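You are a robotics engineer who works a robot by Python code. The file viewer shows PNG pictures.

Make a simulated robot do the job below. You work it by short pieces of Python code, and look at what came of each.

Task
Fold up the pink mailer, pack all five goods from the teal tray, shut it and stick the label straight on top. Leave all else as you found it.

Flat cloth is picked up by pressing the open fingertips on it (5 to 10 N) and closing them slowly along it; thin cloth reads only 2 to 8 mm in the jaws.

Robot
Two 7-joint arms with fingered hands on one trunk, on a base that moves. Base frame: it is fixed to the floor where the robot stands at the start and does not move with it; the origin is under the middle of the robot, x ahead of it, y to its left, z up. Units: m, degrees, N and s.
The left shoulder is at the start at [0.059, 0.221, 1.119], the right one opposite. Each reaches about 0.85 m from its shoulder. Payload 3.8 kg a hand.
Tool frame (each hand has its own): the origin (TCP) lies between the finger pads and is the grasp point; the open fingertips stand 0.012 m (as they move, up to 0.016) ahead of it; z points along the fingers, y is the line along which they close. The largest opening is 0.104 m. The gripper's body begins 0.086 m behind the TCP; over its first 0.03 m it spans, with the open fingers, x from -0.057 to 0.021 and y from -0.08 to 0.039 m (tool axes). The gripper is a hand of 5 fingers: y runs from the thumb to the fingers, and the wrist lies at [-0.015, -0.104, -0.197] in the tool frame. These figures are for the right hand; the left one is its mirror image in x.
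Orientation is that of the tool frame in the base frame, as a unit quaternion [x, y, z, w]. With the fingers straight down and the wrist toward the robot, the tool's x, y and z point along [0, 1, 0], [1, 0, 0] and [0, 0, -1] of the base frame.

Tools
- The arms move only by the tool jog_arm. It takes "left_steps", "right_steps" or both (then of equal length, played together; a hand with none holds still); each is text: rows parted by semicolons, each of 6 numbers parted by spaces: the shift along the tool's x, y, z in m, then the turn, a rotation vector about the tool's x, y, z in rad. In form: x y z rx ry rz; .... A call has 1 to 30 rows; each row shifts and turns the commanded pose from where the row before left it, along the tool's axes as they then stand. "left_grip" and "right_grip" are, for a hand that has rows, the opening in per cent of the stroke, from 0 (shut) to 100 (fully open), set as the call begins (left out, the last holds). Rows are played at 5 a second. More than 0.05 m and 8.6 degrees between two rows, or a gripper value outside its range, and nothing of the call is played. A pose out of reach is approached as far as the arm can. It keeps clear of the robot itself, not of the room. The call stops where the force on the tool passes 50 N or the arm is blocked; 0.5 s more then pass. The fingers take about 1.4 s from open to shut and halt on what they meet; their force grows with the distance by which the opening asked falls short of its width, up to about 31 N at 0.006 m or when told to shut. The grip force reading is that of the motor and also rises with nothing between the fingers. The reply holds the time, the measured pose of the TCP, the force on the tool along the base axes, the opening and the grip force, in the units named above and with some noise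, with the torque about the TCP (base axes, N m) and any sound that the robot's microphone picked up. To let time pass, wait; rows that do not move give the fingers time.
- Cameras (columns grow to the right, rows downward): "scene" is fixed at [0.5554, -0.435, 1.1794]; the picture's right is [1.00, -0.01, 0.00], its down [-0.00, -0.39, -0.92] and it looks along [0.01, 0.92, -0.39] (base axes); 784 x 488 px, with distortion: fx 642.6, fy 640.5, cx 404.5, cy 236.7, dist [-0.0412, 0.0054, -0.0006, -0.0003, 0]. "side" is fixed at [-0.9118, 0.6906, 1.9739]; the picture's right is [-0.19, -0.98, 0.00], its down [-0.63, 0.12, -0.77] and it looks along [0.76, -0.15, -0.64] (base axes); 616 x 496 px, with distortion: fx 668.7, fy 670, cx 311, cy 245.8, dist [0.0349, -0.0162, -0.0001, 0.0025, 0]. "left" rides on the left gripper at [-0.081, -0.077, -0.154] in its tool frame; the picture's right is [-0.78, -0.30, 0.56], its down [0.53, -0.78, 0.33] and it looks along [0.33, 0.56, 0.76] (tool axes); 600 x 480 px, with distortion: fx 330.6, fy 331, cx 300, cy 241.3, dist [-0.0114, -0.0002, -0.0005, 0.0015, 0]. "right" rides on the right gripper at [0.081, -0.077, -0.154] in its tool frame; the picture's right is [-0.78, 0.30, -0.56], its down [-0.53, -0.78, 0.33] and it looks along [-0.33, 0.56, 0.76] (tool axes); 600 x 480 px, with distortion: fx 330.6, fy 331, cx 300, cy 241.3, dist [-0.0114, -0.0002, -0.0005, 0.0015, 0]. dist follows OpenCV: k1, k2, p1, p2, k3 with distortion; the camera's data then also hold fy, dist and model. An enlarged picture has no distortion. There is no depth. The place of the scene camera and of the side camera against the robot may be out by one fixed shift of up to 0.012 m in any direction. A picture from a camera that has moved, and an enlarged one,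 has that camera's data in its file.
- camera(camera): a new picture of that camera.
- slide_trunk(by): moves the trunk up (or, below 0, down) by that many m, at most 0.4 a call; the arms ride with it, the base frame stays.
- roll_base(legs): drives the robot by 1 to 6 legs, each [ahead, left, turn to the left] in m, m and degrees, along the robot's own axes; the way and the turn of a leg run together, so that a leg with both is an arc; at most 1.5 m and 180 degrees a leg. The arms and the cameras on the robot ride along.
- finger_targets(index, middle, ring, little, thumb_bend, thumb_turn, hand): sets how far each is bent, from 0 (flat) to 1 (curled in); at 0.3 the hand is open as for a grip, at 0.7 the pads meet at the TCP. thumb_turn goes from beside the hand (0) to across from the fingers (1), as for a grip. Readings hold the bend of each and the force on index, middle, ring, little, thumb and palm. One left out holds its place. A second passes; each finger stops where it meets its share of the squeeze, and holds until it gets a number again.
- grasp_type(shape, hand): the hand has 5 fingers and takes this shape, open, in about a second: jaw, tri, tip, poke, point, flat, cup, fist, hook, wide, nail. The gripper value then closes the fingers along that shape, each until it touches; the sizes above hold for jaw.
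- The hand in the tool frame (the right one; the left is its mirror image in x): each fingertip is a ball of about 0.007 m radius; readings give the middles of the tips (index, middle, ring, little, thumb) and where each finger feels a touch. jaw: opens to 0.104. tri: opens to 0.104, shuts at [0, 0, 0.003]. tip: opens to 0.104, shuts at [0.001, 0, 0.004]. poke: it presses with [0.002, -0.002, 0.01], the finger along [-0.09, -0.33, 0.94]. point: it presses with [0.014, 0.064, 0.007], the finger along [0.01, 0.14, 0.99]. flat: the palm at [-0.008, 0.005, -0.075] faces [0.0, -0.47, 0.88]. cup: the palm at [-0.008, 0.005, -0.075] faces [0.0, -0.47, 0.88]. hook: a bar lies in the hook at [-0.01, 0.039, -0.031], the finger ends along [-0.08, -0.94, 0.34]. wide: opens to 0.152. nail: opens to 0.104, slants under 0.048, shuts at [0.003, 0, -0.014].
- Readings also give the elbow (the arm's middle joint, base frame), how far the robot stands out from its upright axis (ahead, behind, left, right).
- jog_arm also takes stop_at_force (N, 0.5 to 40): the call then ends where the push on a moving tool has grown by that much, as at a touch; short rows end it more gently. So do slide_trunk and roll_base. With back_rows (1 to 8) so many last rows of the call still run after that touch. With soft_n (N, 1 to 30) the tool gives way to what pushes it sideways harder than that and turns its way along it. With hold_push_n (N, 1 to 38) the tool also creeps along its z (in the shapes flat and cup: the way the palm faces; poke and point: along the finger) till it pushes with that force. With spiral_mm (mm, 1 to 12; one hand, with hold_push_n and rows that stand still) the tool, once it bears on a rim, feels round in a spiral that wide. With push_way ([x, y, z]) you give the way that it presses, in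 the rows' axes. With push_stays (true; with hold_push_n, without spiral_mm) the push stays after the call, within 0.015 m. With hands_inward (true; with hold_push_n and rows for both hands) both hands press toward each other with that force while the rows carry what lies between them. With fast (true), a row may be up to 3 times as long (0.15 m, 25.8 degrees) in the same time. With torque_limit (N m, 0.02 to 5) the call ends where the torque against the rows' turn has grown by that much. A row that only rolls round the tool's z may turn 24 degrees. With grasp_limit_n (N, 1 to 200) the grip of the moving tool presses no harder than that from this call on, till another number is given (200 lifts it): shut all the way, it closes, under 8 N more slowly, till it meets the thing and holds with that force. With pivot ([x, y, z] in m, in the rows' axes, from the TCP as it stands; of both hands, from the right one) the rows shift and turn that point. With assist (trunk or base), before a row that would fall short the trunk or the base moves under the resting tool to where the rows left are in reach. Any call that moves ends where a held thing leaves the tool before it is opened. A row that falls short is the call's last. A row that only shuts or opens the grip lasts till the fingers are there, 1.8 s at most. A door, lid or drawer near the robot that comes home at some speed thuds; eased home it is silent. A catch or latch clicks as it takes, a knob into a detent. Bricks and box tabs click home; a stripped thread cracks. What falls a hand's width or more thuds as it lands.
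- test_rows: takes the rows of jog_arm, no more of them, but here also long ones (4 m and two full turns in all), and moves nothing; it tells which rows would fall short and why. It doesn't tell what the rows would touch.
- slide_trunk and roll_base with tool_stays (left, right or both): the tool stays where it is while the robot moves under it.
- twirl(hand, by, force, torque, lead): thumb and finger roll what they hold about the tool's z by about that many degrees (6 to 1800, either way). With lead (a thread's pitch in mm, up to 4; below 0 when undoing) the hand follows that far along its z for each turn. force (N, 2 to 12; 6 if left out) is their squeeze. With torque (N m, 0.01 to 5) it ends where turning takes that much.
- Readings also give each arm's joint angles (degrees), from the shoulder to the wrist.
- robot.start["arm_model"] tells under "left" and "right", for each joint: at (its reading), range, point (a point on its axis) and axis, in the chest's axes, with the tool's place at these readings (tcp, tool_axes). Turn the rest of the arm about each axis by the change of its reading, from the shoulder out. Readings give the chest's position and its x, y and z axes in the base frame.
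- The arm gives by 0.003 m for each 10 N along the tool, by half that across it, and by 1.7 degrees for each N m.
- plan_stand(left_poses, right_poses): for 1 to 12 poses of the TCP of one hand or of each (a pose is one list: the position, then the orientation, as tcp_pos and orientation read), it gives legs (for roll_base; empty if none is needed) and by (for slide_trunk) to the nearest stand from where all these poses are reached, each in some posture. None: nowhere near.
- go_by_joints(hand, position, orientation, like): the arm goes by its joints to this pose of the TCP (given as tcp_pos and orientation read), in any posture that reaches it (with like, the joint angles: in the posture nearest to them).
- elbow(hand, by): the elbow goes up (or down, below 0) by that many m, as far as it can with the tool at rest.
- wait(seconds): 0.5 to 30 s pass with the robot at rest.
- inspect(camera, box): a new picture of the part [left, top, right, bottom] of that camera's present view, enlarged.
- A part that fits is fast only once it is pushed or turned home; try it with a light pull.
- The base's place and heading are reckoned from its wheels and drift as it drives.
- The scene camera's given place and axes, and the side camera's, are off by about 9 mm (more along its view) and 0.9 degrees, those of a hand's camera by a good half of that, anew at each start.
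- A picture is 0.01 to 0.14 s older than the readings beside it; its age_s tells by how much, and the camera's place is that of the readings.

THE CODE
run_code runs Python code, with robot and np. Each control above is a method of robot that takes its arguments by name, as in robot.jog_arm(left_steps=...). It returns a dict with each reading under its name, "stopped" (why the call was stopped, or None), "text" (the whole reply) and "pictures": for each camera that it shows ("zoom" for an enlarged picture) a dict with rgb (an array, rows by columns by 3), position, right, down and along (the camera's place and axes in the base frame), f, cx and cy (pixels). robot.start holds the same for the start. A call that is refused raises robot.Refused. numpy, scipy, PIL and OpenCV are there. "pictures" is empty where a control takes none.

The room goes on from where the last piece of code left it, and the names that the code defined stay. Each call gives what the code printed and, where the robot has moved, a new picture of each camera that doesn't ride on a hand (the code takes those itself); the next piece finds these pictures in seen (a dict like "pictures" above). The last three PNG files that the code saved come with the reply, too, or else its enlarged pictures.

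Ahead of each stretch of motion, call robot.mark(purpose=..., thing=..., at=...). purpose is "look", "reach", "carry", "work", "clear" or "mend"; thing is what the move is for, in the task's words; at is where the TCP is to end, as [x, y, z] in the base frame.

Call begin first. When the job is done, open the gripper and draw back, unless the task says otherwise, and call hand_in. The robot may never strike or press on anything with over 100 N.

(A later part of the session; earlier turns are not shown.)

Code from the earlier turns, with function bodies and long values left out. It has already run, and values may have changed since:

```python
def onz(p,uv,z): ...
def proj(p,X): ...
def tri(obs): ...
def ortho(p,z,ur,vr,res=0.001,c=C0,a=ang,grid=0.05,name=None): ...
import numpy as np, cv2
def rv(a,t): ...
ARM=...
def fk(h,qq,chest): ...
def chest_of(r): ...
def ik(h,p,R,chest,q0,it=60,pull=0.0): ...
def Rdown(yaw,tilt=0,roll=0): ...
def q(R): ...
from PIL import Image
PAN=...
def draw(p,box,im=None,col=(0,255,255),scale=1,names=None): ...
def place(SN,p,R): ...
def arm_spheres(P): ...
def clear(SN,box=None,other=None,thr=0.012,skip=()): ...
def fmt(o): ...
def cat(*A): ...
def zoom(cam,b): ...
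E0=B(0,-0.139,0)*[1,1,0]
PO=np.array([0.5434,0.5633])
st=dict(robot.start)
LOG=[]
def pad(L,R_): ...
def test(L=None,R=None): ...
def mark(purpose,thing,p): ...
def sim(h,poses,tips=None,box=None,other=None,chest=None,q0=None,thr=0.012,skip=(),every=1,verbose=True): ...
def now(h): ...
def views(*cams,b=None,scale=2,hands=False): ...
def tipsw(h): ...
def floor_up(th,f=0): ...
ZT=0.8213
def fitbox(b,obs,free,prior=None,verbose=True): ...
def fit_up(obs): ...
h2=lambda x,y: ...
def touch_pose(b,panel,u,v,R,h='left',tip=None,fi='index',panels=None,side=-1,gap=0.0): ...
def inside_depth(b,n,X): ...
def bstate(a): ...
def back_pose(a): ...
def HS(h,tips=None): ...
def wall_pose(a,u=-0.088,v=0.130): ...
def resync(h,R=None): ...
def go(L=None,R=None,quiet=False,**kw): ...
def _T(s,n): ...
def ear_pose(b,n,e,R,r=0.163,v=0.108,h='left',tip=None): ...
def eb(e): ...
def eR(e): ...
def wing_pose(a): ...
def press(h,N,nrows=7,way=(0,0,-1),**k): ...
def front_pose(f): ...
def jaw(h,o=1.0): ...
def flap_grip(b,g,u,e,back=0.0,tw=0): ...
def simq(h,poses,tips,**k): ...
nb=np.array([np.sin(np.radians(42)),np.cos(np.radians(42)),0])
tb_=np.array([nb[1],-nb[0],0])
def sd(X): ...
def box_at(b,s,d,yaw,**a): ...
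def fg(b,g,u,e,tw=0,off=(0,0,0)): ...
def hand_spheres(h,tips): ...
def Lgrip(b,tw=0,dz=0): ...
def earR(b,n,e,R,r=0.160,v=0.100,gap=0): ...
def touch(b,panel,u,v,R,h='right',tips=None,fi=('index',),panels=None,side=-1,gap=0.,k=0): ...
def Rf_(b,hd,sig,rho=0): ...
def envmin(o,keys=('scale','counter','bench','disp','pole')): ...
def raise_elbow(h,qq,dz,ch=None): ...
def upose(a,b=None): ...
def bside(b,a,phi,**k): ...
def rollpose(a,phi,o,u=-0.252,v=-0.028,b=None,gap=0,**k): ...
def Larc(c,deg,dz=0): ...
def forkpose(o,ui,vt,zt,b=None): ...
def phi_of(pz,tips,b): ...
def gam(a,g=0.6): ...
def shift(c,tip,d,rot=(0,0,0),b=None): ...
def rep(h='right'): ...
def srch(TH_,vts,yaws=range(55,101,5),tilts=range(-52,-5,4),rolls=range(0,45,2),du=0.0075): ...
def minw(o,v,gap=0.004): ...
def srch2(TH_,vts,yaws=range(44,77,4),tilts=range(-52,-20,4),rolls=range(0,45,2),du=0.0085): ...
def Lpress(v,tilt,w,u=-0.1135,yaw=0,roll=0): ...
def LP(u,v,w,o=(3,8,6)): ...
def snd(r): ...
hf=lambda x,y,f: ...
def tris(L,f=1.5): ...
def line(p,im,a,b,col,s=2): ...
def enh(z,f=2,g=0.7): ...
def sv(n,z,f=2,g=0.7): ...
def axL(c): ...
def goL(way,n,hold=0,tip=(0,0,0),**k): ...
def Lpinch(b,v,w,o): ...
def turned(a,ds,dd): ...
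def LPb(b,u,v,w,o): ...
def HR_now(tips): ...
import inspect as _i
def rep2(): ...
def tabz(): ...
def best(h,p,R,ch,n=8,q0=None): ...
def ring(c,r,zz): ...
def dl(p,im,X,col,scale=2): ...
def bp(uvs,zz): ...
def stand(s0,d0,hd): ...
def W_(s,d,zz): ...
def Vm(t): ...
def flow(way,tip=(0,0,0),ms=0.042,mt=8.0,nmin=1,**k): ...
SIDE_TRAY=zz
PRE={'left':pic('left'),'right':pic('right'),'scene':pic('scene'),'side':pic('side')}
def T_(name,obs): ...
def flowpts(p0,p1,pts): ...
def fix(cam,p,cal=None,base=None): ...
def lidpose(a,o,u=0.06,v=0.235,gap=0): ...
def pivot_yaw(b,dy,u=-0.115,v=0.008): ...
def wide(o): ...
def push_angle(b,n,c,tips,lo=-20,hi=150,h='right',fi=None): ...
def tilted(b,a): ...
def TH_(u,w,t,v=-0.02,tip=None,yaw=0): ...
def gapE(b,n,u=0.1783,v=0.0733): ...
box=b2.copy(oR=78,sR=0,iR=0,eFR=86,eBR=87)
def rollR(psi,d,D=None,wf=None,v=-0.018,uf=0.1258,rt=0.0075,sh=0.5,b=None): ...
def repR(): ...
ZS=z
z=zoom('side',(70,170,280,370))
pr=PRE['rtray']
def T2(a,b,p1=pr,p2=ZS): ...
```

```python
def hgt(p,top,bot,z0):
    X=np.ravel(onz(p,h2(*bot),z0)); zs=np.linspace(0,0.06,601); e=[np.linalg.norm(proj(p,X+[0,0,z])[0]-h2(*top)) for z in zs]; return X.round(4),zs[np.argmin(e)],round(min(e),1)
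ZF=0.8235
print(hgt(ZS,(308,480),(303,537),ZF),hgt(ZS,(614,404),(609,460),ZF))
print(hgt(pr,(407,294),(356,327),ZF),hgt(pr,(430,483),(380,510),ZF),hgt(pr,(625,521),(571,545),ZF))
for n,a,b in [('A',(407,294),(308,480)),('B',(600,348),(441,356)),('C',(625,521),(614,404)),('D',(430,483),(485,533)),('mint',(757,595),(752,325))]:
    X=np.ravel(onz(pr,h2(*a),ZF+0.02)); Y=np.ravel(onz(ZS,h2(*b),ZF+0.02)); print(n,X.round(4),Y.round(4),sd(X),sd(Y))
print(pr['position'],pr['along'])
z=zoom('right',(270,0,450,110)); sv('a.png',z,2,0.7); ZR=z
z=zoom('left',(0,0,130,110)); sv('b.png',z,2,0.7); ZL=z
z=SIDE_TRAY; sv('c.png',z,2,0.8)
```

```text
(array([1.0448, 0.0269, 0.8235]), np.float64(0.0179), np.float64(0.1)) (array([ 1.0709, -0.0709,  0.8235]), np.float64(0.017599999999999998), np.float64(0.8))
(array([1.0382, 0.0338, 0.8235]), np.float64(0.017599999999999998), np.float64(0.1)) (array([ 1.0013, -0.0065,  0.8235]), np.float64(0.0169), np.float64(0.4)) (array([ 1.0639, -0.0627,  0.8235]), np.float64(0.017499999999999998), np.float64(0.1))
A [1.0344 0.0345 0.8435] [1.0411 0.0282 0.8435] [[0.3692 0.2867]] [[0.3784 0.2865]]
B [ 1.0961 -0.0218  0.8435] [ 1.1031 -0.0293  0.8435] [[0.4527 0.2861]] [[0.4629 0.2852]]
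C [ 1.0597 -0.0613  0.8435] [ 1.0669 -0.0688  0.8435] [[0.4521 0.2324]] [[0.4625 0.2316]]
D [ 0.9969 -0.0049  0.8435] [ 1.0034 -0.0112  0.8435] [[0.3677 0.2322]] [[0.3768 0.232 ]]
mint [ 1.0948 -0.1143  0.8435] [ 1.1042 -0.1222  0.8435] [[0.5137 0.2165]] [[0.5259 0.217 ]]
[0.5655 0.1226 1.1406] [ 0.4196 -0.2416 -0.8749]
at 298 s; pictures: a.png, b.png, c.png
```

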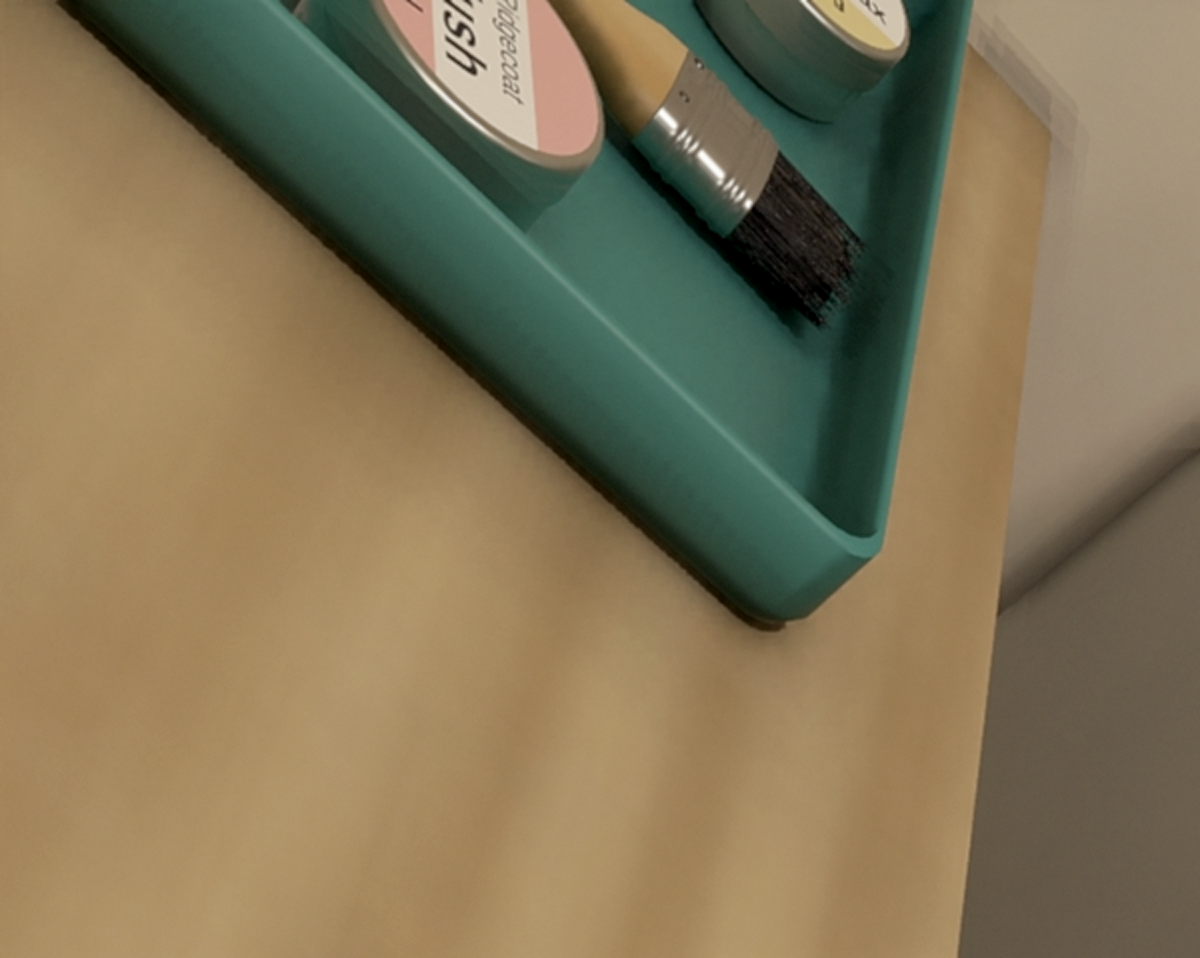

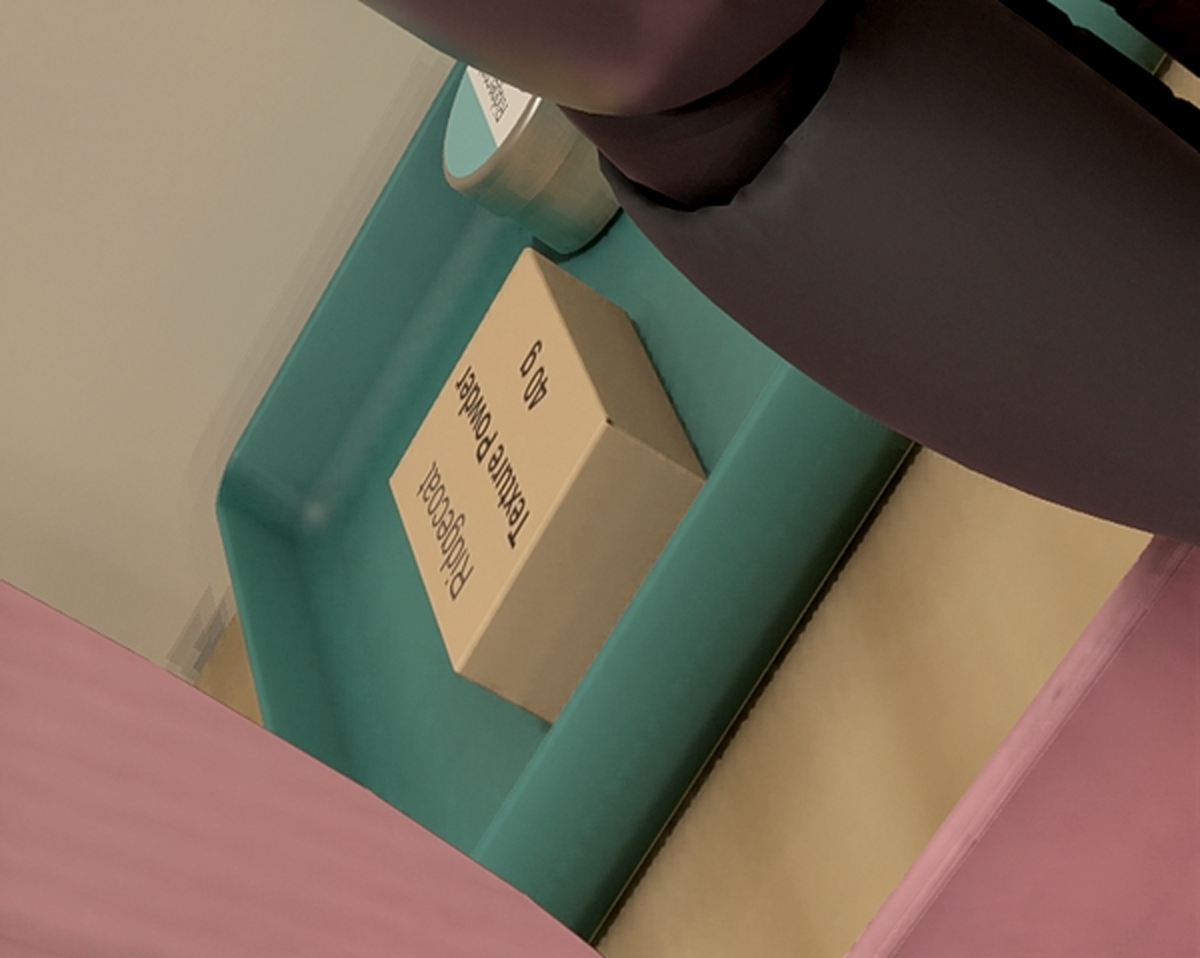

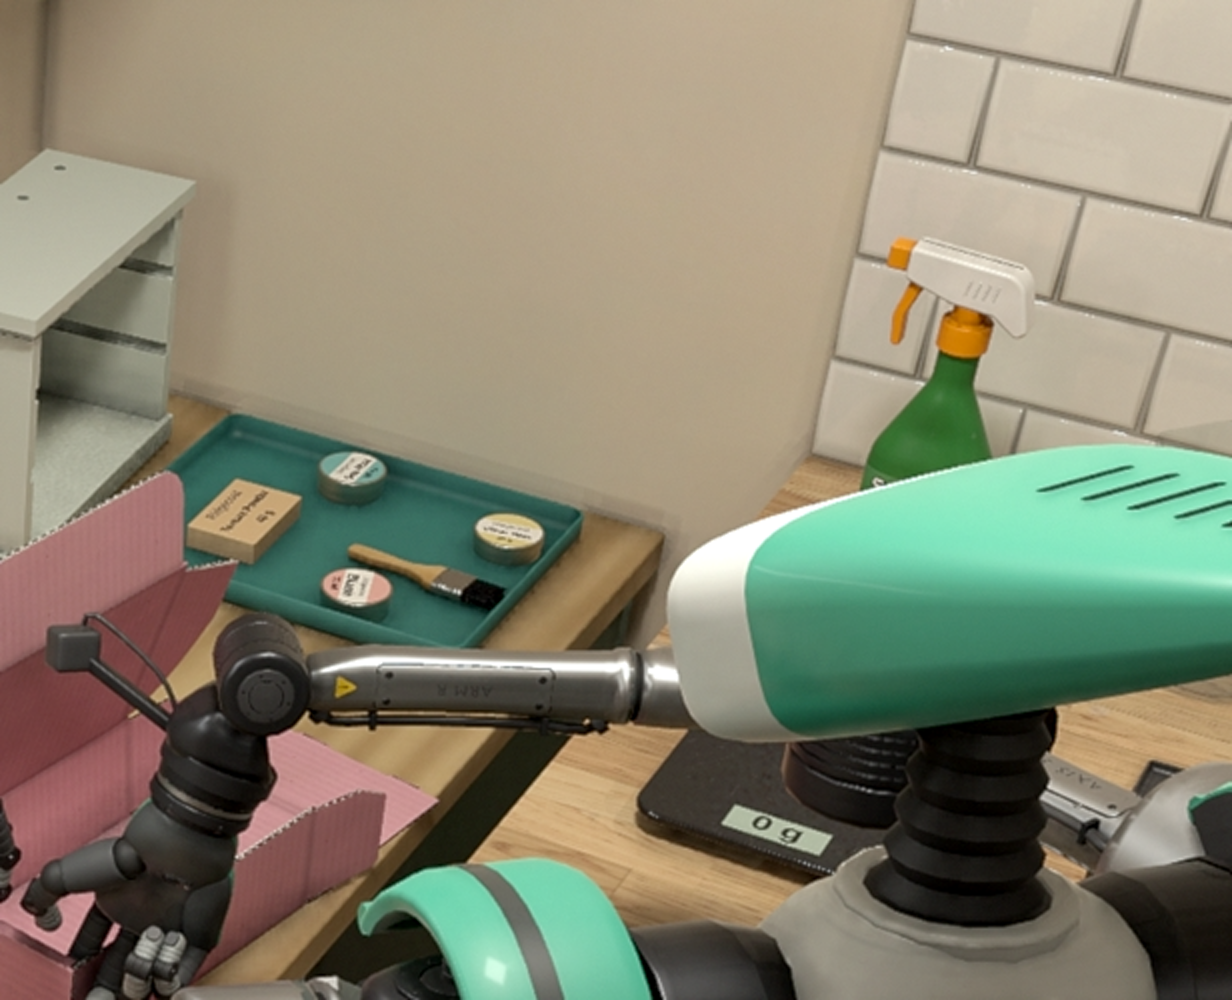

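```python
def orthoB(p,z,sr=(0.26,0.60),dr=(-0.02,0.38),res=0.0005,g=0.8):
    S,D=np.meshgrid(np.arange(sr[0],sr[1],res),np.arange(dr[1],dr[0],-res))
    X=E0+S.reshape(-1,1)*tb_+D.reshape(-1,1)*nb+[0,0,z]
    uv=proj(p,X).astype(np.float32).reshape(S.shape+(2,))
    im=cv2.remap(np.ascontiguousarray(p['rgb']),uv[...,0],uv[...,1],cv2.INTER_CUBIC)
    im=(255*(im/255.)**g).astype(np.uint8)
    for s in np.arange(np.ceil(sr[0]/0.05)*0.05,sr[1],0.05):
        x=int(round((s-sr[0])/res)); cv2.line(im,(x,0),(x,12),(255,255,0),1); cv2.putText(im,'%.2f'%s,(x+2,22),0,0.4,(255,255,0),1)
        for d in np.arange(np.ceil(dr[0]/0.05)*0.05,dr[1],0.05):
            y=int(round((dr[1]-d)/res)); cv2.drawMarker(im,(x,y),(255,255,0),0,7,1); cv2.putText(im,'%.2f'%d,(2,y),0,0.4,(255,255,0),1)
    return im
Image.fromarray(np.hstack([orthoB(SIDE_TRAY,0.843),orthoB(ZR,0.843)])).save('a.png')
Image.fromarray(np.hstack([orthoB(pr,0.841),orthoB(ZL,0.841)])).save('b.png')
print(sd(box.c),sd(st['chest position']))
```

```text
[[-0.0864  0.1372]] [[-0.3547 -0.2979]]
at 298 s; pictures: a.png, b.png
```

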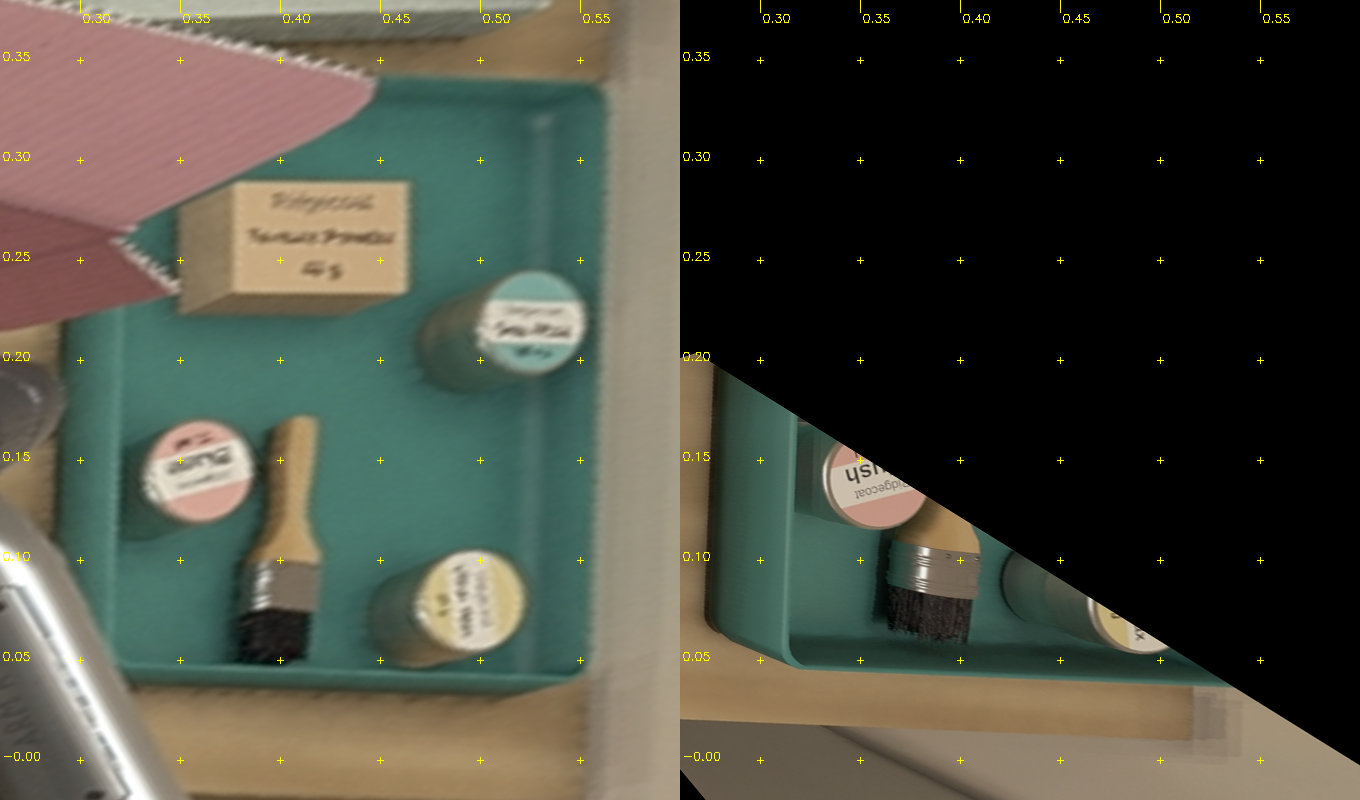

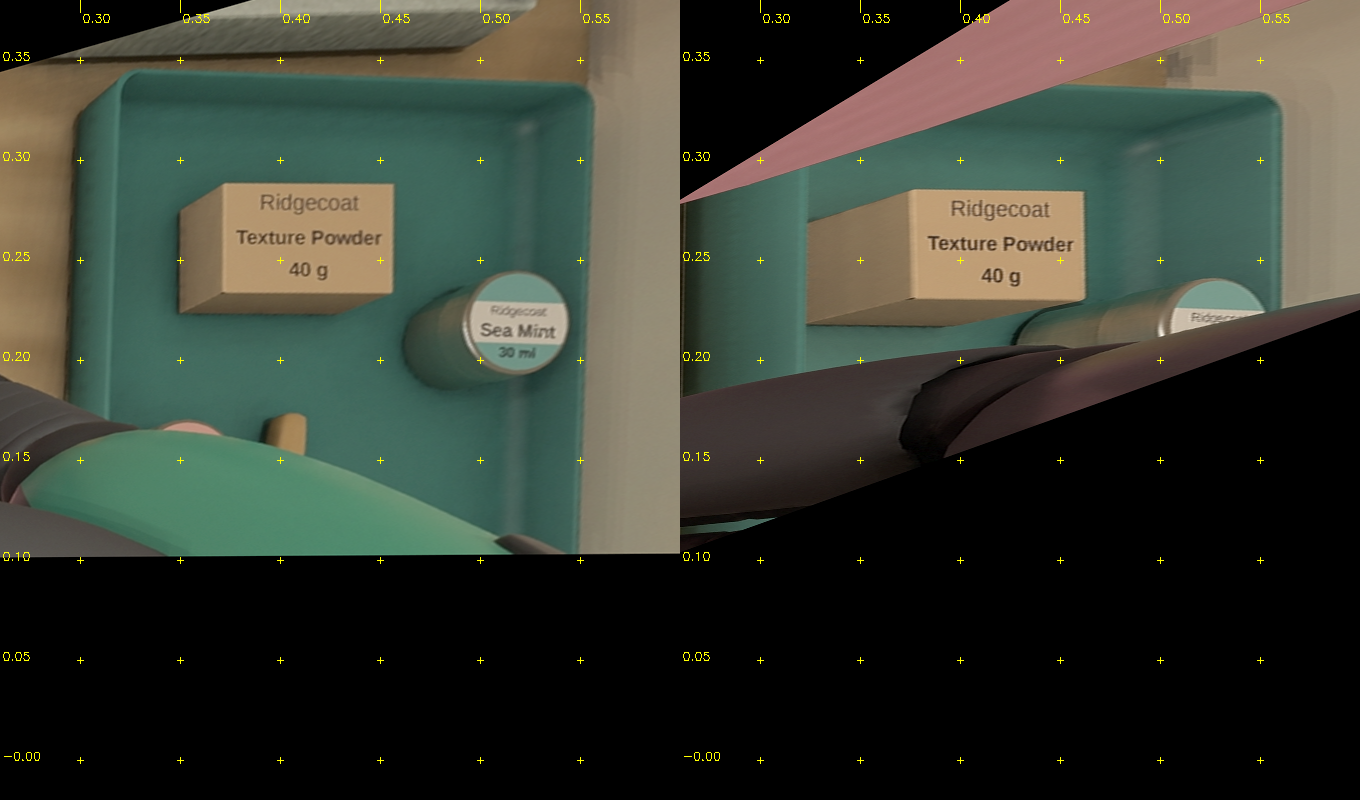

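```python
G={'carton':(0.415,0.260),'mint':(0.513,0.217),'wax':(0.485,0.079),'blush':(0.354,0.143),'brush':(0.412,0.135)}
ch=chest_of(st); P=fk('right',np.radians(st['right_joint angles']),ch)[2]
print('sh',P[1].round(3),sd(P[1]),'len',np.linalg.norm(P[3]-P[1]).round(3),np.linalg.norm(P[5]-P[3]).round(3),np.degrees(ARM['right']['rng']).round(0).tolist())
print(P.round(3))
def chd(dz): c=chest_of(st); return c[0]+[0,0,dz],c[1]
for n,(s,d) in G.items():
    p=W_(s,d,0.833); dd=p-P[1]; print(n,p.round(3),'dist',np.hypot(*dd[:2]).round(3),'dir rel bench',(np.degrees(np.arctan2(dd[1],dd[0]))+42).round(0))
    for dz in(0,-0.05,-0.1):
        row=[]
        for yw in(0,15,30,45,60,75,90):
            got=None
            for tl in(0,5,10,15,20,25,30,35,40,45):
                qq,e,PP=ik('right',p,Rdown(-42+yw,tl),chd(dz),np.radians(st['right_joint angles']))
                if e<1e-3:
                    S=arm_spheres(PP)[0]; got='%d:t%d/e%.2f'%(yw,tl,PP[3][2]); break
            row.append(got or '%d:-'%yw)
        print('   dz',dz,row)
```

```text
sh [ 0.277 -0.061  1.123] [[-0.1301 -0.2914]] len 0.294 0.329 [[-66.0, 170.0], [-23.0, 147.0], [-147.0, 147.0], [2.0, 144.0], [-164.0, 164.0], [-115.0, 115.0], [-172.0, 172.0]]
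[[ 0.233 -0.008  1.123]
 [ 0.277 -0.061  1.123]
 [ 0.36  -0.088  1.125]
 [ 0.563 -0.125  1.123]
 [ 0.588 -0.022  1.099]
 [ 0.58   0.196  1.052]
 [ 0.602  0.172  1.008]]
carton [ 1.051 -0.016  0.833] dist 0.775 dir rel bench 45.0
   dz 0 ['0:-', '15:-', '30:t25/e1.06', '45:t25/e1.08', '60:t30/e1.04', '75:-', '90:-']
   dz -0.05 ['0:-', '15:t30/e1.02', '30:t20/e1.04', '45:t20/e1.05', '60:t30/e1.06', '75:-', '90:-']
   dz -0.1 ['0:-', '15:t25/e1.00', '30:t20/e1.02', '45:t20/e1.02', '60:t35/e1.03', '75:t40/e0.97', '90:-']
mint [ 1.095 -0.113  0.833] dist 0.82 dir rel bench 38.0
   dz 0 ['0:-', '15:-', '30:-', '45:-', '60:-', '75:-', '90:-']
   dz -0.05 ['0:-', '15:-', '30:-', '45:-', '60:-', '75:-', '90:-']
   dz -0.1 ['0:-', '15:-', '30:t40/e0.98', '45:t45/e0.96', '60:-', '75:-', '90:-']
wax [ 0.981 -0.197  0.833] dist 0.718 dir rel bench 31.0
   dz 0 ['0:t5/e1.09', '15:t0/e1.09', '30:t0/e1.09', '45:t15/e1.10', '60:t25/e1.10', '75:-', '90:-']
   dz -0.05 ['0:t0/e1.05', '15:t0/e1.07', '30:t0/e1.07', '45:t15/e1.07', '60:t30/e1.07', '75:t30/e1.03', '90:-']
   dz -0.1 ['0:t0/e1.03', '15:t0/e1.03', '30:t0/e1.03', '45:t15/e1.02', '60:t35/e1.03', '75:t25/e1.04', '90:-']
blush [ 0.927 -0.062  0.833] dist 0.65 dir rel bench 42.0
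   dz 0 ['0:t0/e1.11', '15:t0/e1.12', '30:t0/e1.12', '45:t0/e1.12', '60:t5/e1.12', '75:t25/e1.12', '90:t25/e1.11']
   dz -0.05 ['0:t0/e1.08', '15:t0/e1.08', '30:t0/e1.08', '45:t0/e1.08', '60:t0/e1.08', '75:t30/e1.08', '90:t20/e1.15']
   dz -0.1 ['0:t0/e1.04', '15:t0/e1.04', '30:t0/e1.04', '45:t0/e1.04', '60:t5/e1.03', '75:t35/e1.04', '90:t25/e1.12']
brush [ 0.965 -0.107  0.833] dist 0.69 dir rel bench 38.0
   dz 0 ['0:t0/e1.10', '15:t0/e1.11', '30:t0/e1.11', '45:t0/e1.11', '60:t25/e1.11', '75:t25/e1.11', '90:-']
   dz -0.05 ['0:t0/e1.07', '15:t0/e1.07', '30:t0/e1.07', '45:t0/e1.07', '60:t25/e1.06', '75:t30/e1.07', '90:t35/e1.03']
   dz -0.1 ['0:t0/e1.04', '15:t0/e1.04', '30:t0/e1.04', '45:t0/e1.04', '60:t25/e1.02', '75:t30/e1.11', '90:t20/e1.05']
at 298 s; pictures: none, as the robot has not moved
```

```python
def PS(p,R): return [float(x) for x in p]+q(R)
def ps(poses):
    r=robot.plan_stand(right_poses=[PS(*c) for c in poses]); return {k:r.get(k) for k in('legs','by')},r['text']
for n,yw,tl in[('carton',45,10),('carton',45,20),('carton',90,0),('carton',90,20),('carton',0,15),('mint',38,10),('mint',38,20),('mint',38,30),('mint',38,40),('mint',60,20)]:
    print(n,yw,tl,ps([(W_(*G[n],0.833),Rdown(-42+yw,tl))]))
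print(robot.start['chest position'],robot.start['chest axes'])
print([ (r.get('t'),r['chest position'],r['chest axes'][0]) for r in LOG[::15] if 'chest position' in r])
```

```text
carton 45 10 ({'legs': [[0.0, 0.0, 15.0]], 'by': -0.1}, 'legs: [[0.0, 0.0, 15.0]]\nby: -0.1')
carton 45 20 ({'legs': [[0.0, 0.0, 15.0]], 'by': -0.1}, 'legs: [[0.0, 0.0, 15.0]]\nby: -0.1')
carton 90 0 ({'legs': None, 'by': None}, 'legs: None\nby: None')
carton 90 20 ({'legs': None, 'by': None}, 'legs: None\nby: None')
carton 0 15 ({'legs': [[0.0, 0.0, 30.0]], 'by': -0.1}, 'legs: [[0.0, 0.0, 30.0]]\nby: -0.1')
mint 38 10 ({'legs': None, 'by': None}, 'legs: None\nby: None')
mint 38 20 ({'legs': None, 'by': None}, 'legs: None\nby: None')
mint 38 30 ({'legs': [[0.0, 0.0, 15.0]], 'by': -0.1}, 'legs: [[0.0, 0.0, 15.0]]\nby: -0.1')
mint 38 40 ({'legs': [], 'by': -0.1}, 'legs: []\nby: -0.1')
mint 60 20 ({'legs': None, 'by': None}, 'legs: None\nby: None')
[0.021, 0.0007, 1.1258] [[0.9851, 0.0, -0.1722], [0.0, 1.0, -0.0001], [0.1722, 0.0001, 0.9851]]
[(1.3, [0.021, 0.0007, 1.1258], [0.9851, 0.0, -0.1721]), (43.2, [0.0166, 0.0007, 1.1259], [0.9857, 0.0009, -0.1686]), (76.5, [0.0211, -0.0001, 1.1249], [0.985, 0.0, -0.1726]), (114.0, [0.0201, -0.0007, 1.1263], [0.9853, 0.0, -0.171]), (143.4, [0.0195, -0.0014, 1.1275], [0.9856, 0.0, -0.1691]), (174.3, [0.0183, 0.0001, 1.1265], [0.9854, 0.0001, -0.1701]), (197.9, [0.0181, -0.0011, 1.1275], [0.9854, 0.0001, -0.17]), (229.2, [0.0167, -0.002, 1.1248], [0.9853, 0.0, -0.1709]), (267.5, [0.1091, 0.0856, 1.1263], [0.759, 0.6283, -0.171])]
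at 298 s; pictures: scene, side
```

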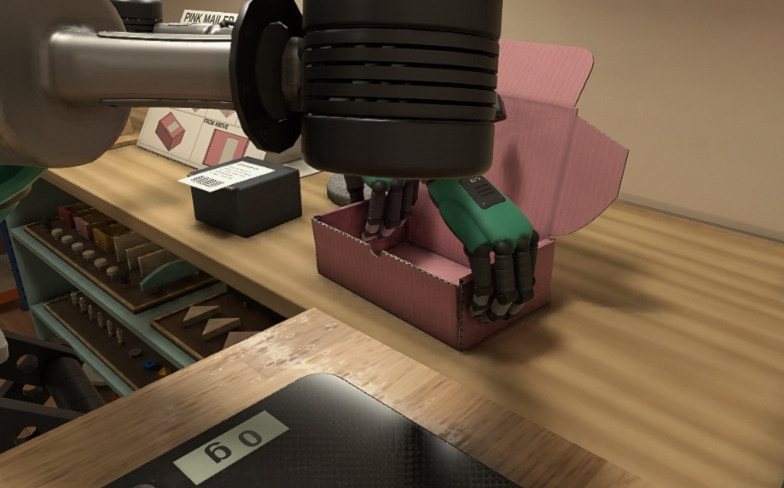

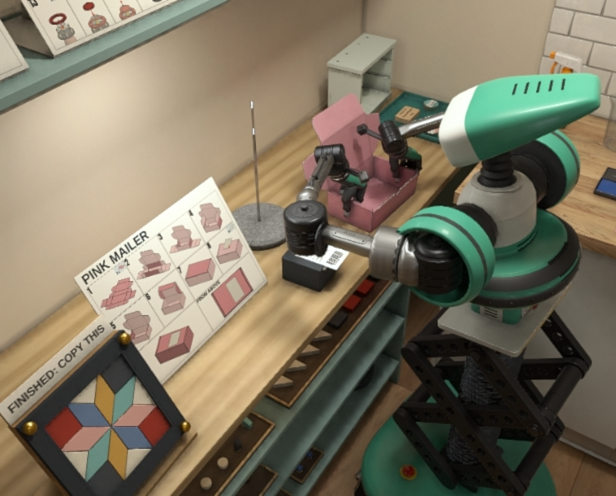

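```python
def Rg(yaw,tilt=0,roll=0):
    # y axis: yaw (rel. bench), raised by tilt; then turned about its own y by roll (positive: wrist leans to the index side for the right hand)
    return Rdown(-42+yaw,tilt)@rv([0,1,0],np.radians(-roll))
R_=Rg(90,0,30); print((R_@[-0.015,-0.104,-0.197])@np.c_[tb_,nb,[0,0,1]])
q0=np.radians(st['right_joint angles'])
def wr(p,R,ch): 
    sh=fk('right',q0,ch)[2][1]; return np.linalg.norm(p+R@np.array([-0.015,-0.104,-0.197])-sh)
for dz in (0,-0.04):
  for s in (0.415,0.395):
    p=W_(s,0.260,0.833); print('dz',dz,'s',s)
    for yw in(90,80,70):
        for tl in(0,10,20):
            row=[]
            for ro in(20,30,40,50,60):
                R_=Rg(yw,tl,ro); qq,e,PP=ik('right',p,R_,chd(dz),q0)
                row.append('r%d:%.3f%s'%(ro,wr(p,R_,chd(dz)),'*e%.2f'%PP[3][2] if e<1e-3 else ''))
            print('  ',yw,tl,row)
```

```text
[-0.0855 -0.104   0.1781]
dz 0 s 0.415
   90 0 ['r20:0.672', 'r30:0.651', 'r40:0.634', 'r50:0.621', 'r60:0.615*e1.07']
   90 10 ['r20:0.655', 'r30:0.635', 'r40:0.620', 'r50:0.611*e1.08', 'r60:0.608']
   90 20 ['r20:0.644', 'r30:0.625', 'r40:0.612*e1.06', 'r50:0.605', 'r60:0.606']
   80 0 ['r20:0.667', 'r30:0.651', 'r40:0.639', 'r50:0.631', 'r60:0.628']
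   80 10 ['r20:0.646', 'r30:0.631', 'r40:0.621', 'r50:0.617*e1.07', 'r60:0.619*e1.06']
   80 20 ['r20:0.630', 'r30:0.617*e1.08', 'r40:0.610*e1.07', 'r50:0.609', 'r60:0.615']
   70 0 ['r20:0.666', 'r30:0.656', 'r40:0.649', 'r50:0.646', 'r60:0.647']
   70 10 ['r20:0.641', 'r30:0.633', 'r40:0.629', 'r50:0.630', 'r60:0.636']
   70 20 ['r20:0.623', 'r30:0.616*e1.08', 'r40:0.615*e1.07', 'r50:0.620*e1.05', 'r60:0.631']
dz 0 s 0.395
   90 0 ['r20:0.658', 'r30:0.637', 'r40:0.620', 'r50:0.609*e1.09', 'r60:0.602*e1.09']
   90 10 ['r20:0.640', 'r30:0.621', 'r40:0.606*e1.11', 'r50:0.598*e1.09', 'r60:0.596']
   90 20 ['r20:0.629', 'r30:0.610*e1.09', 'r40:0.598*e1.06', 'r50:0.592', 'r60:0.594']
   80 0 ['r20:0.653', 'r30:0.637', 'r40:0.626', 'r50:0.619*e1.07', 'r60:0.616*e1.07']
   80 10 ['r20:0.631', 'r30:0.617', 'r40:0.608*e1.09', 'r50:0.605*e1.09', 'r60:0.607*e1.08']
   80 20 ['r20:0.616*e1.09', 'r30:0.603*e1.10', 'r40:0.597', 'r50:0.597', 'r60:0.603']
   70 0 ['r20:0.652', 'r30:0.643', 'r40:0.637', 'r50:0.634', 'r60:0.636']
   70 10 ['r20:0.628', 'r30:0.620*e1.08', 'r40:0.617*e1.08', 'r50:0.619*e1.06', 'r60:0.625']
   70 20 ['r20:0.609*e1.10', 'r30:0.603*e1.09', 'r40:0.603*e1.09', 'r50:0.609*e1.07', 'r60:0.620*e1.04']
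dz -0.04 s 0.415
   90 0 ['r20:0.668', 'r30:0.645', 'r40:0.627', 'r50:0.613', 'r60:0.604*e1.06']
   90 10 ['r20:0.649', 'r30:0.628', 'r40:0.612', 'r50:0.601*e1.07', 'r60:0.596']
   90 20 ['r20:0.636', 'r30:0.616*e1.06', 'r40:0.602*e1.06', 'r50:0.594', 'r60:0.593']
   80 0 ['r20:0.662', 'r30:0.645', 'r40:0.632', 'r50:0.622', 'r60:0.617*e1.04']
   80 10 ['r20:0.640', 'r30:0.624', 'r40:0.613*e1.06', 'r50:0.607*e1.06', 'r60:0.607*e1.05']
   80 20 ['r20:0.622', 'r30:0.608*e1.07', 'r40:0.600*e1.07', 'r50:0.597', 'r60:0.601']
   70 0 ['r20:0.661', 'r30:0.650', 'r40:0.642', 'r50:0.638', 'r60:0.637']
   70 10 ['r20:0.635', 'r30:0.626', 'r40:0.621*e1.05', 'r50:0.620*e1.04', 'r60:0.625']
   70 20 ['r20:0.615', 'r30:0.607*e1.06', 'r40:0.605*e1.06', 'r50:0.609*e1.05', 'r60:0.618*e1.02']
dz -0.04 s 0.395
   90 0 ['r20:0.653', 'r30:0.631', 'r40:0.613', 'r50:0.600*e1.08', 'r60:0.592*e1.07']
   90 10 ['r20:0.634', 'r30:0.614', 'r40:0.598*e1.09', 'r50:0.588*e1.08', 'r60:0.584']
   90 20 ['r20:0.620*e1.06', 'r30:0.601*e1.09', 'r40:0.588*e1.06', 'r50:0.580', 'r60:0.580']
   80 0 ['r20:0.648', 'r30:0.632', 'r40:0.619', 'r50:0.610*e1.06', 'r60:0.606*e1.06']
   80 10 ['r20:0.625', 'r30:0.610', 'r40:0.600*e1.07', 'r50:0.595*e1.07', 'r60:0.595*e1.06']
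   80 20 ['r20:0.608', 'r30:0.594*e1.08', 'r40:0.586*e1.07', 'r50:0.585', 'r60:0.590']
   70 0 ['r20:0.648', 'r30:0.637', 'r40:0.630', 'r50:0.626', 'r60:0.626']
   70 10 ['r20:0.621', 'r30:0.613*e1.06', 'r40:0.608*e1.06', 'r50:0.609*e1.06', 'r60:0.614*e1.04']
   70 20 ['r20:0.601*e1.08', 'r30:0.594*e1.07', 'r40:0.593*e1.07', 'r50:0.597*e1.06', 'r60:0.607*e1.04']
at 298 s; pictures: none, as the robot has not moved
```

```python
for n in('B','lid','wL','flap'): print(n,PAN[n][1],(PAN[n][3]*1000).round(1).tolist())
z1=zoom('side',(290,85,425,240)); z2=zoom('scene',(440,20,650,260))
Image.fromarray(draw(z1,box,scale=2,names=['lid','flap','wL','wR','B','F','oL','oR'])).save('a.png')
Image.fromarray(draw(z2,box,scale=2,names=['lid','flap','wL','wR','B','F','oL','oR'])).save('b.png')
print(box.inv(np.r_[PO,1.0]), [box.inv(fk(h,np.radians(st[h+'_joint angles']),chest_of(st))[2][1]) for h in('left','right')], ZT)
```

```text
B (0.0, 0.07079965) [[-114.6, 70.8], [114.6, 70.8], [114.6, 144.7], [-114.6, 144.7]]
lid (0.0, 0.1446554) [[-107.0, 144.7], [107.0, 144.7], [107.0, 283.2], [-107.0, 283.2]]
wL (-0.10696349999999999, 0.0) [[-107.0, 146.7], [-117.2, 148.2], [-132.4, 154.8], [-148.7, 170.1], [-163.0, 188.5], [-173.2, 204.8], [-173.2, 253.7], [-107.0, 277.1]]
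flap (0.0, 0.2831986) [[-102.4, 283.2], [102.4, 283.2], [102.4, 332.1], [96.8, 345.3], [83.5, 351.5], [-83.5, 351.5], [-96.8, 345.3], [-102.4, 332.1]]
[[-0.2856  0.1828  0.1757]] [array([[-0.437 , -0.4161,  0.2976]]), array([[ 0.005 , -0.4308,  0.2985]])] 0.8213
at 298 s; pictures: a.png, b.png
```

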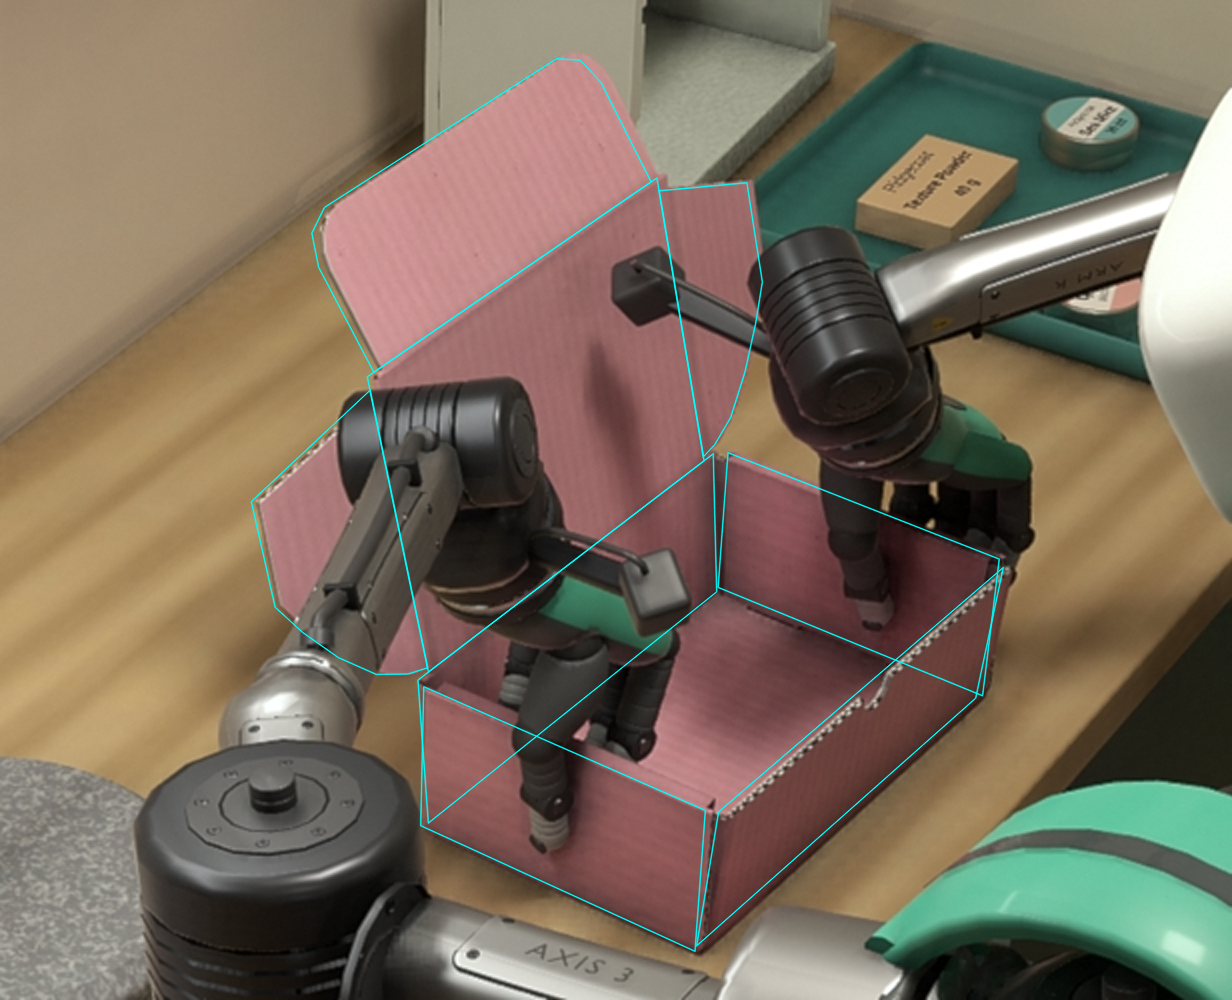

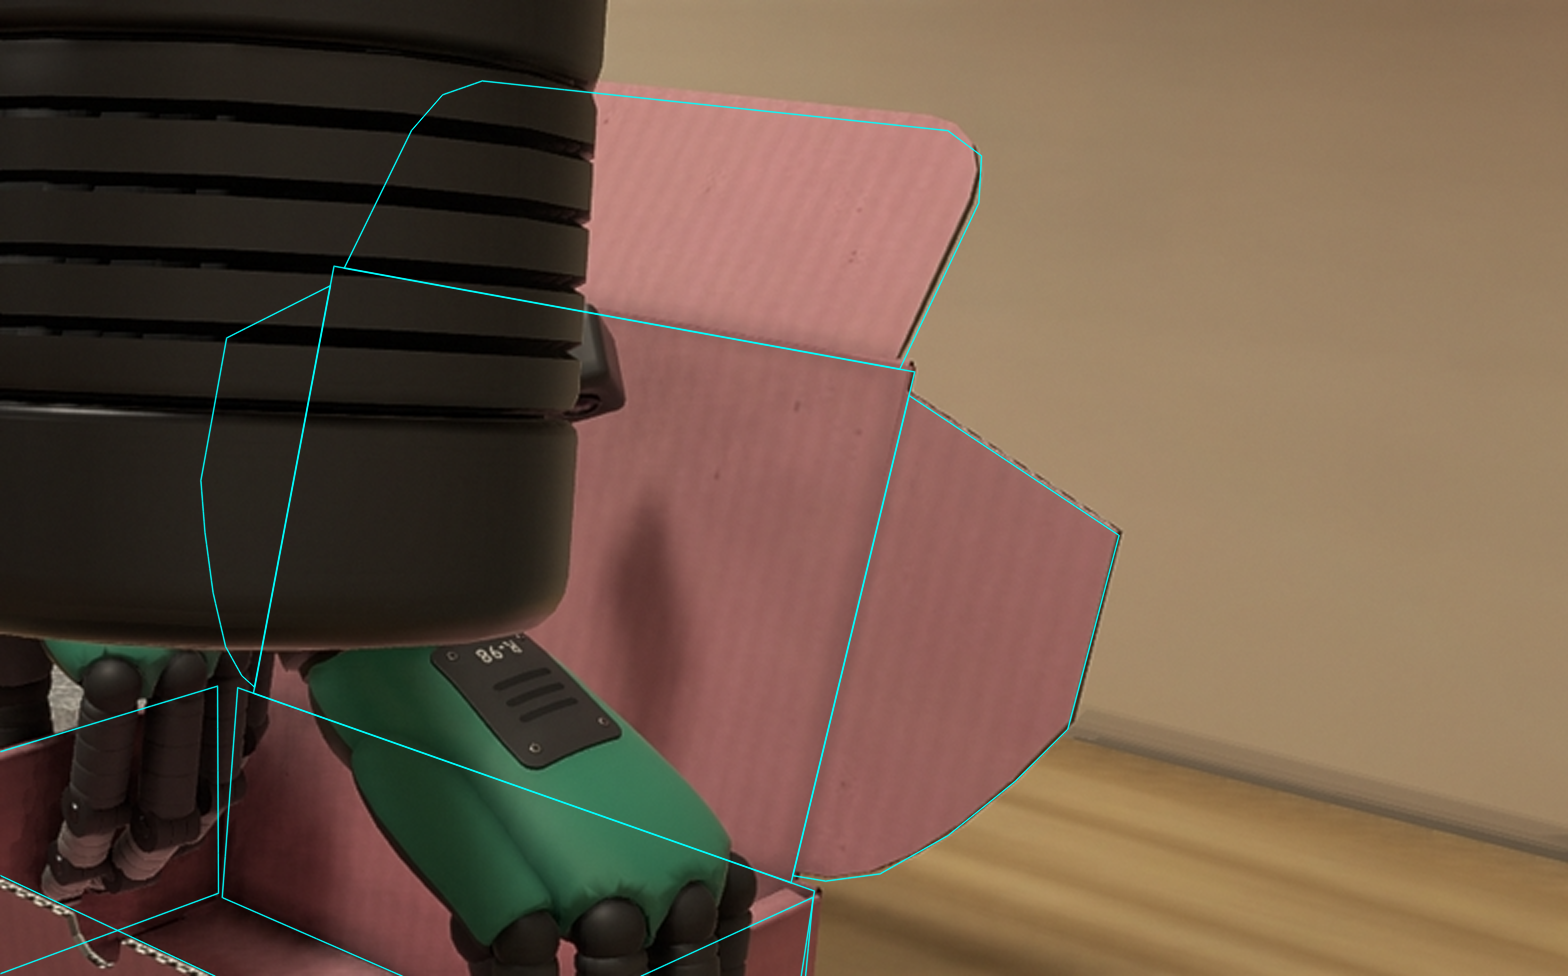

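```python
box.a.update(flap=-20)
A0=0.1446554
def lidf(b):
    R,t=b.T('lid'); return R[:,0],R[:,1],-R[:,2]
def lidpt(b,u,a,n=0.):
    return b.pt('lid',u,A0+a,-0.0015-n)
def Rlid(b,h,g,tw=0):
    U,A,N=lidf(b); s=1 if h=='left' else -1
    z=s*U*np.cos(np.radians(g))-A*np.sin(np.radians(g))
    return np.array([np.cross(N,z),N,z]).T@rv([1,0,0],np.radians(tw))
def withphi(b,phi,**k): 
    c=b.copy(**k); c.a['lid']=180-phi-c.a['B']; return c
qL=np.radians(st['left_joint angles'])
tipsP=jaw('left',0.05)
for g in(20,30,40):
  for (u,a) in((-0.072,0.065),(-0.072,0.08)):
    print('g',g,u,a); qq=qL
    for phi in(104,75,60,45):
        b=withphi(box,phi,wL=176,B=87); c=(lidpt(b,u,a,-0.0015),Rlid(b,'left',g))
        qq,e,P=ik('left',*c,chest_of(st),qq); SN=cat(place(hand_spheres('left',tipsP),*c),arm_spheres(P))
        o=clear(SN,b,None,0.025,skip=('lid','wL'))
        if phi==45:
            for th in(20,45,70,90,112):
                bb=b.copy(flap=th); d=bb.dist('flap',SN[0][:,:3])-SN[0][:,3]; o[(str(SN[1][d.argmin()]),'flap%d'%th)]=d.min()
        print('   ',phi,'IKERR %d'%(e*1000) if e>1e-3 else '',np.degrees(qq).round(0).tolist(),'wr %.2f'%np.linalg.norm(P[5]-P[1]),'elb',box.inv(P[3])[0].round(2),fmt(o))
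print(np.degrees(ARM['left']['rng']).round(0).tolist())
```

```text
g 20 -0.072 0.065
    104  [88.0, 31.0, -89.0, 96.0, 51.0, -23.0, 121.0] wr 0.46 elb [-0.55 -0.15  0.24] little/B:23
    75  [63.0, 32.0, -73.0, 106.0, -2.0, -23.0, 129.0] wr 0.42 elb [-0.56 -0.2   0.15] little/B:25
    60  [48.0, 29.0, -62.0, 106.0, -27.0, -17.0, 127.0] wr 0.42 elb [-0.55 -0.23  0.1 ] fore/disp:0 wrist/disp:8 little/sL:24 little/iL:25 little/B:25
    45  [28.0, 18.0, -44.0, 103.0, -54.0, 1.0, 123.0] wr 0.43 elb [-0.5  -0.3   0.03] fore/disp:-33 wrist/disp:-27 elbow/bench:16 fore/bench:17 thumb/sL:19 thumb/iL:21 little/sL:22 little/iL:23 thumb/oL:24 little/B:25 thumb/flap112:29 thumb/flap90:41 palm/flap20:44 palm/flap70:44 palm/flap45:44
g 20 -0.072 0.08
    104  [92.0, 31.0, -93.0, 95.0, 53.0, -22.0, 123.0] wr 0.46 elb [-0.55 -0.15  0.26] 
    75  [67.0, 33.0, -75.0, 108.0, -2.0, -25.0, 132.0] wr 0.41 elb [-0.57 -0.19  0.16] 
    60  [52.0, 31.0, -66.0, 109.0, -28.0, -20.0, 132.0] wr 0.41 elb [-0.56 -0.23  0.11] fore/disp:14 wrist/disp:21
    45  [30.0, 21.0, -48.0, 106.0, -60.0, -4.0, 132.0] wr 0.42 elb [-0.52 -0.3   0.04] fore/disp:-26 wrist/disp:-20 thumb/flap112:16 elbow/bench:20 thumb/flap90:29 index/flap20:33 index/flap70:34 index/flap45:34
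g 30 -0.072 0.065
    104  [99.0, 28.0, -98.0, 94.0, 65.0, -27.0, 112.0] wr 0.47 elb [-0.54 -0.14  0.29] 
    75  [80.0, 33.0, -87.0, 109.0, 4.0, -34.0, 132.0] wr 0.41 elb [-0.56 -0.17  0.21] 
    60  [68.0, 33.0, -82.0, 111.0, -23.0, -34.0, 135.0] wr 0.40 elb [-0.56 -0.19  0.17] 
    45  [56.0, 32.0, -77.0, 109.0, -53.0, -31.0, 141.0] wr 0.41 elb [-0.56 -0.22  0.12] wrist/disp:-4 fore/disp:0 thumb/flap112:19 little/sL:22 thumb/sL:24 little/iL:24 thumb/flap90:30 palm/flap20:31 palm/flap70:32 palm/flap45:32
g 30 -0.072 0.08
    104  [101.0, 28.0, -98.0, 93.0, 68.0, -27.0, 111.0] wr 0.47 elb [-0.54 -0.14  0.3 ] index/flap:25
    75  [83.0, 34.0, -88.0, 110.0, 6.0, -35.0, 133.0] wr 0.40 elb [-0.57 -0.16  0.23] index/flap:25
    60  [72.0, 34.0, -85.0, 113.0, -21.0, -36.0, 136.0] wr 0.39 elb [-0.57 -0.18  0.18] index/flap:25
    45  [61.0, 33.0, -81.0, 112.0, -50.0, -35.0, 141.0] wr 0.40 elb [-0.57 -0.21  0.14] wrist/disp:4 thumb/flap112:8 fore/disp:12 thumb/flap90:18 index/flap:25 thumb/flap70:25 index/flap20:26 palm/flap45:26
g 40 -0.072 0.065
    104  [102.0, 25.0, -97.0, 90.0, 74.0, -37.0, 101.0] wr 0.48 elb [-0.52 -0.14  0.31] palm/flap:17 index/flap:25
    75  [93.0, 30.0, -96.0, 110.0, 14.0, -42.0, 129.0] wr 0.41 elb [-0.55 -0.15  0.26] palm/flap:17 index/flap:25
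    60  [84.0, 31.0, -95.0, 114.0, -12.0, -47.0, 134.0] wr 0.39 elb [-0.55 -0.16  0.22] palm/flap:17 index/flap:25
    45  [77.0, 31.0, -97.0, 113.0, -38.0, -51.0, 137.0] wr 0.39 elb [-0.55 -0.17  0.19] thumb/flap112:8 thumb/flap90:17 palm/flap:17 palm/flap20:18 palm/flap70:18 palm/flap45:18 wrist/disp:22 index/flap:25
g 40 -0.072 0.08
    104  [104.0, 24.0, -97.0, 90.0, 76.0, -37.0, 99.0] wr 0.48 elb [-0.52 -0.14  0.31] palm/flap:15 index/flap:18 thumb/flap:22
    75  [96.0, 31.0, -96.0, 111.0, 16.0, -43.0, 130.0] wr 0.40 elb [-0.55 -0.15  0.28] palm/flap:15 index/flap:18 thumb/flap:22
    60  [87.0, 32.0, -97.0, 116.0, -10.0, -49.0, 134.0] wr 0.38 elb [-0.56 -0.15  0.24] palm/flap:15 index/flap:18 thumb/flap:22
    45  [80.0, 31.0, -99.0, 116.0, -36.0, -54.0, 137.0] wr 0.38 elb [-0.55 -0.16  0.2 ] thumb/flap112:0 thumb/flap90:7 thumb/flap70:13 palm/flap:15 palm/flap20:17 palm/flap45:17 index/flap:18 thumb/flap:22
[[-66.0, 170.0], [-23.0, 147.0], [-147.0, 147.0], [2.0, 144.0], [-164.0, 164.0], [-115.0, 115.0], [-172.0, 172.0]]
at 298 s; pictures: none, as the robot has not moved
```

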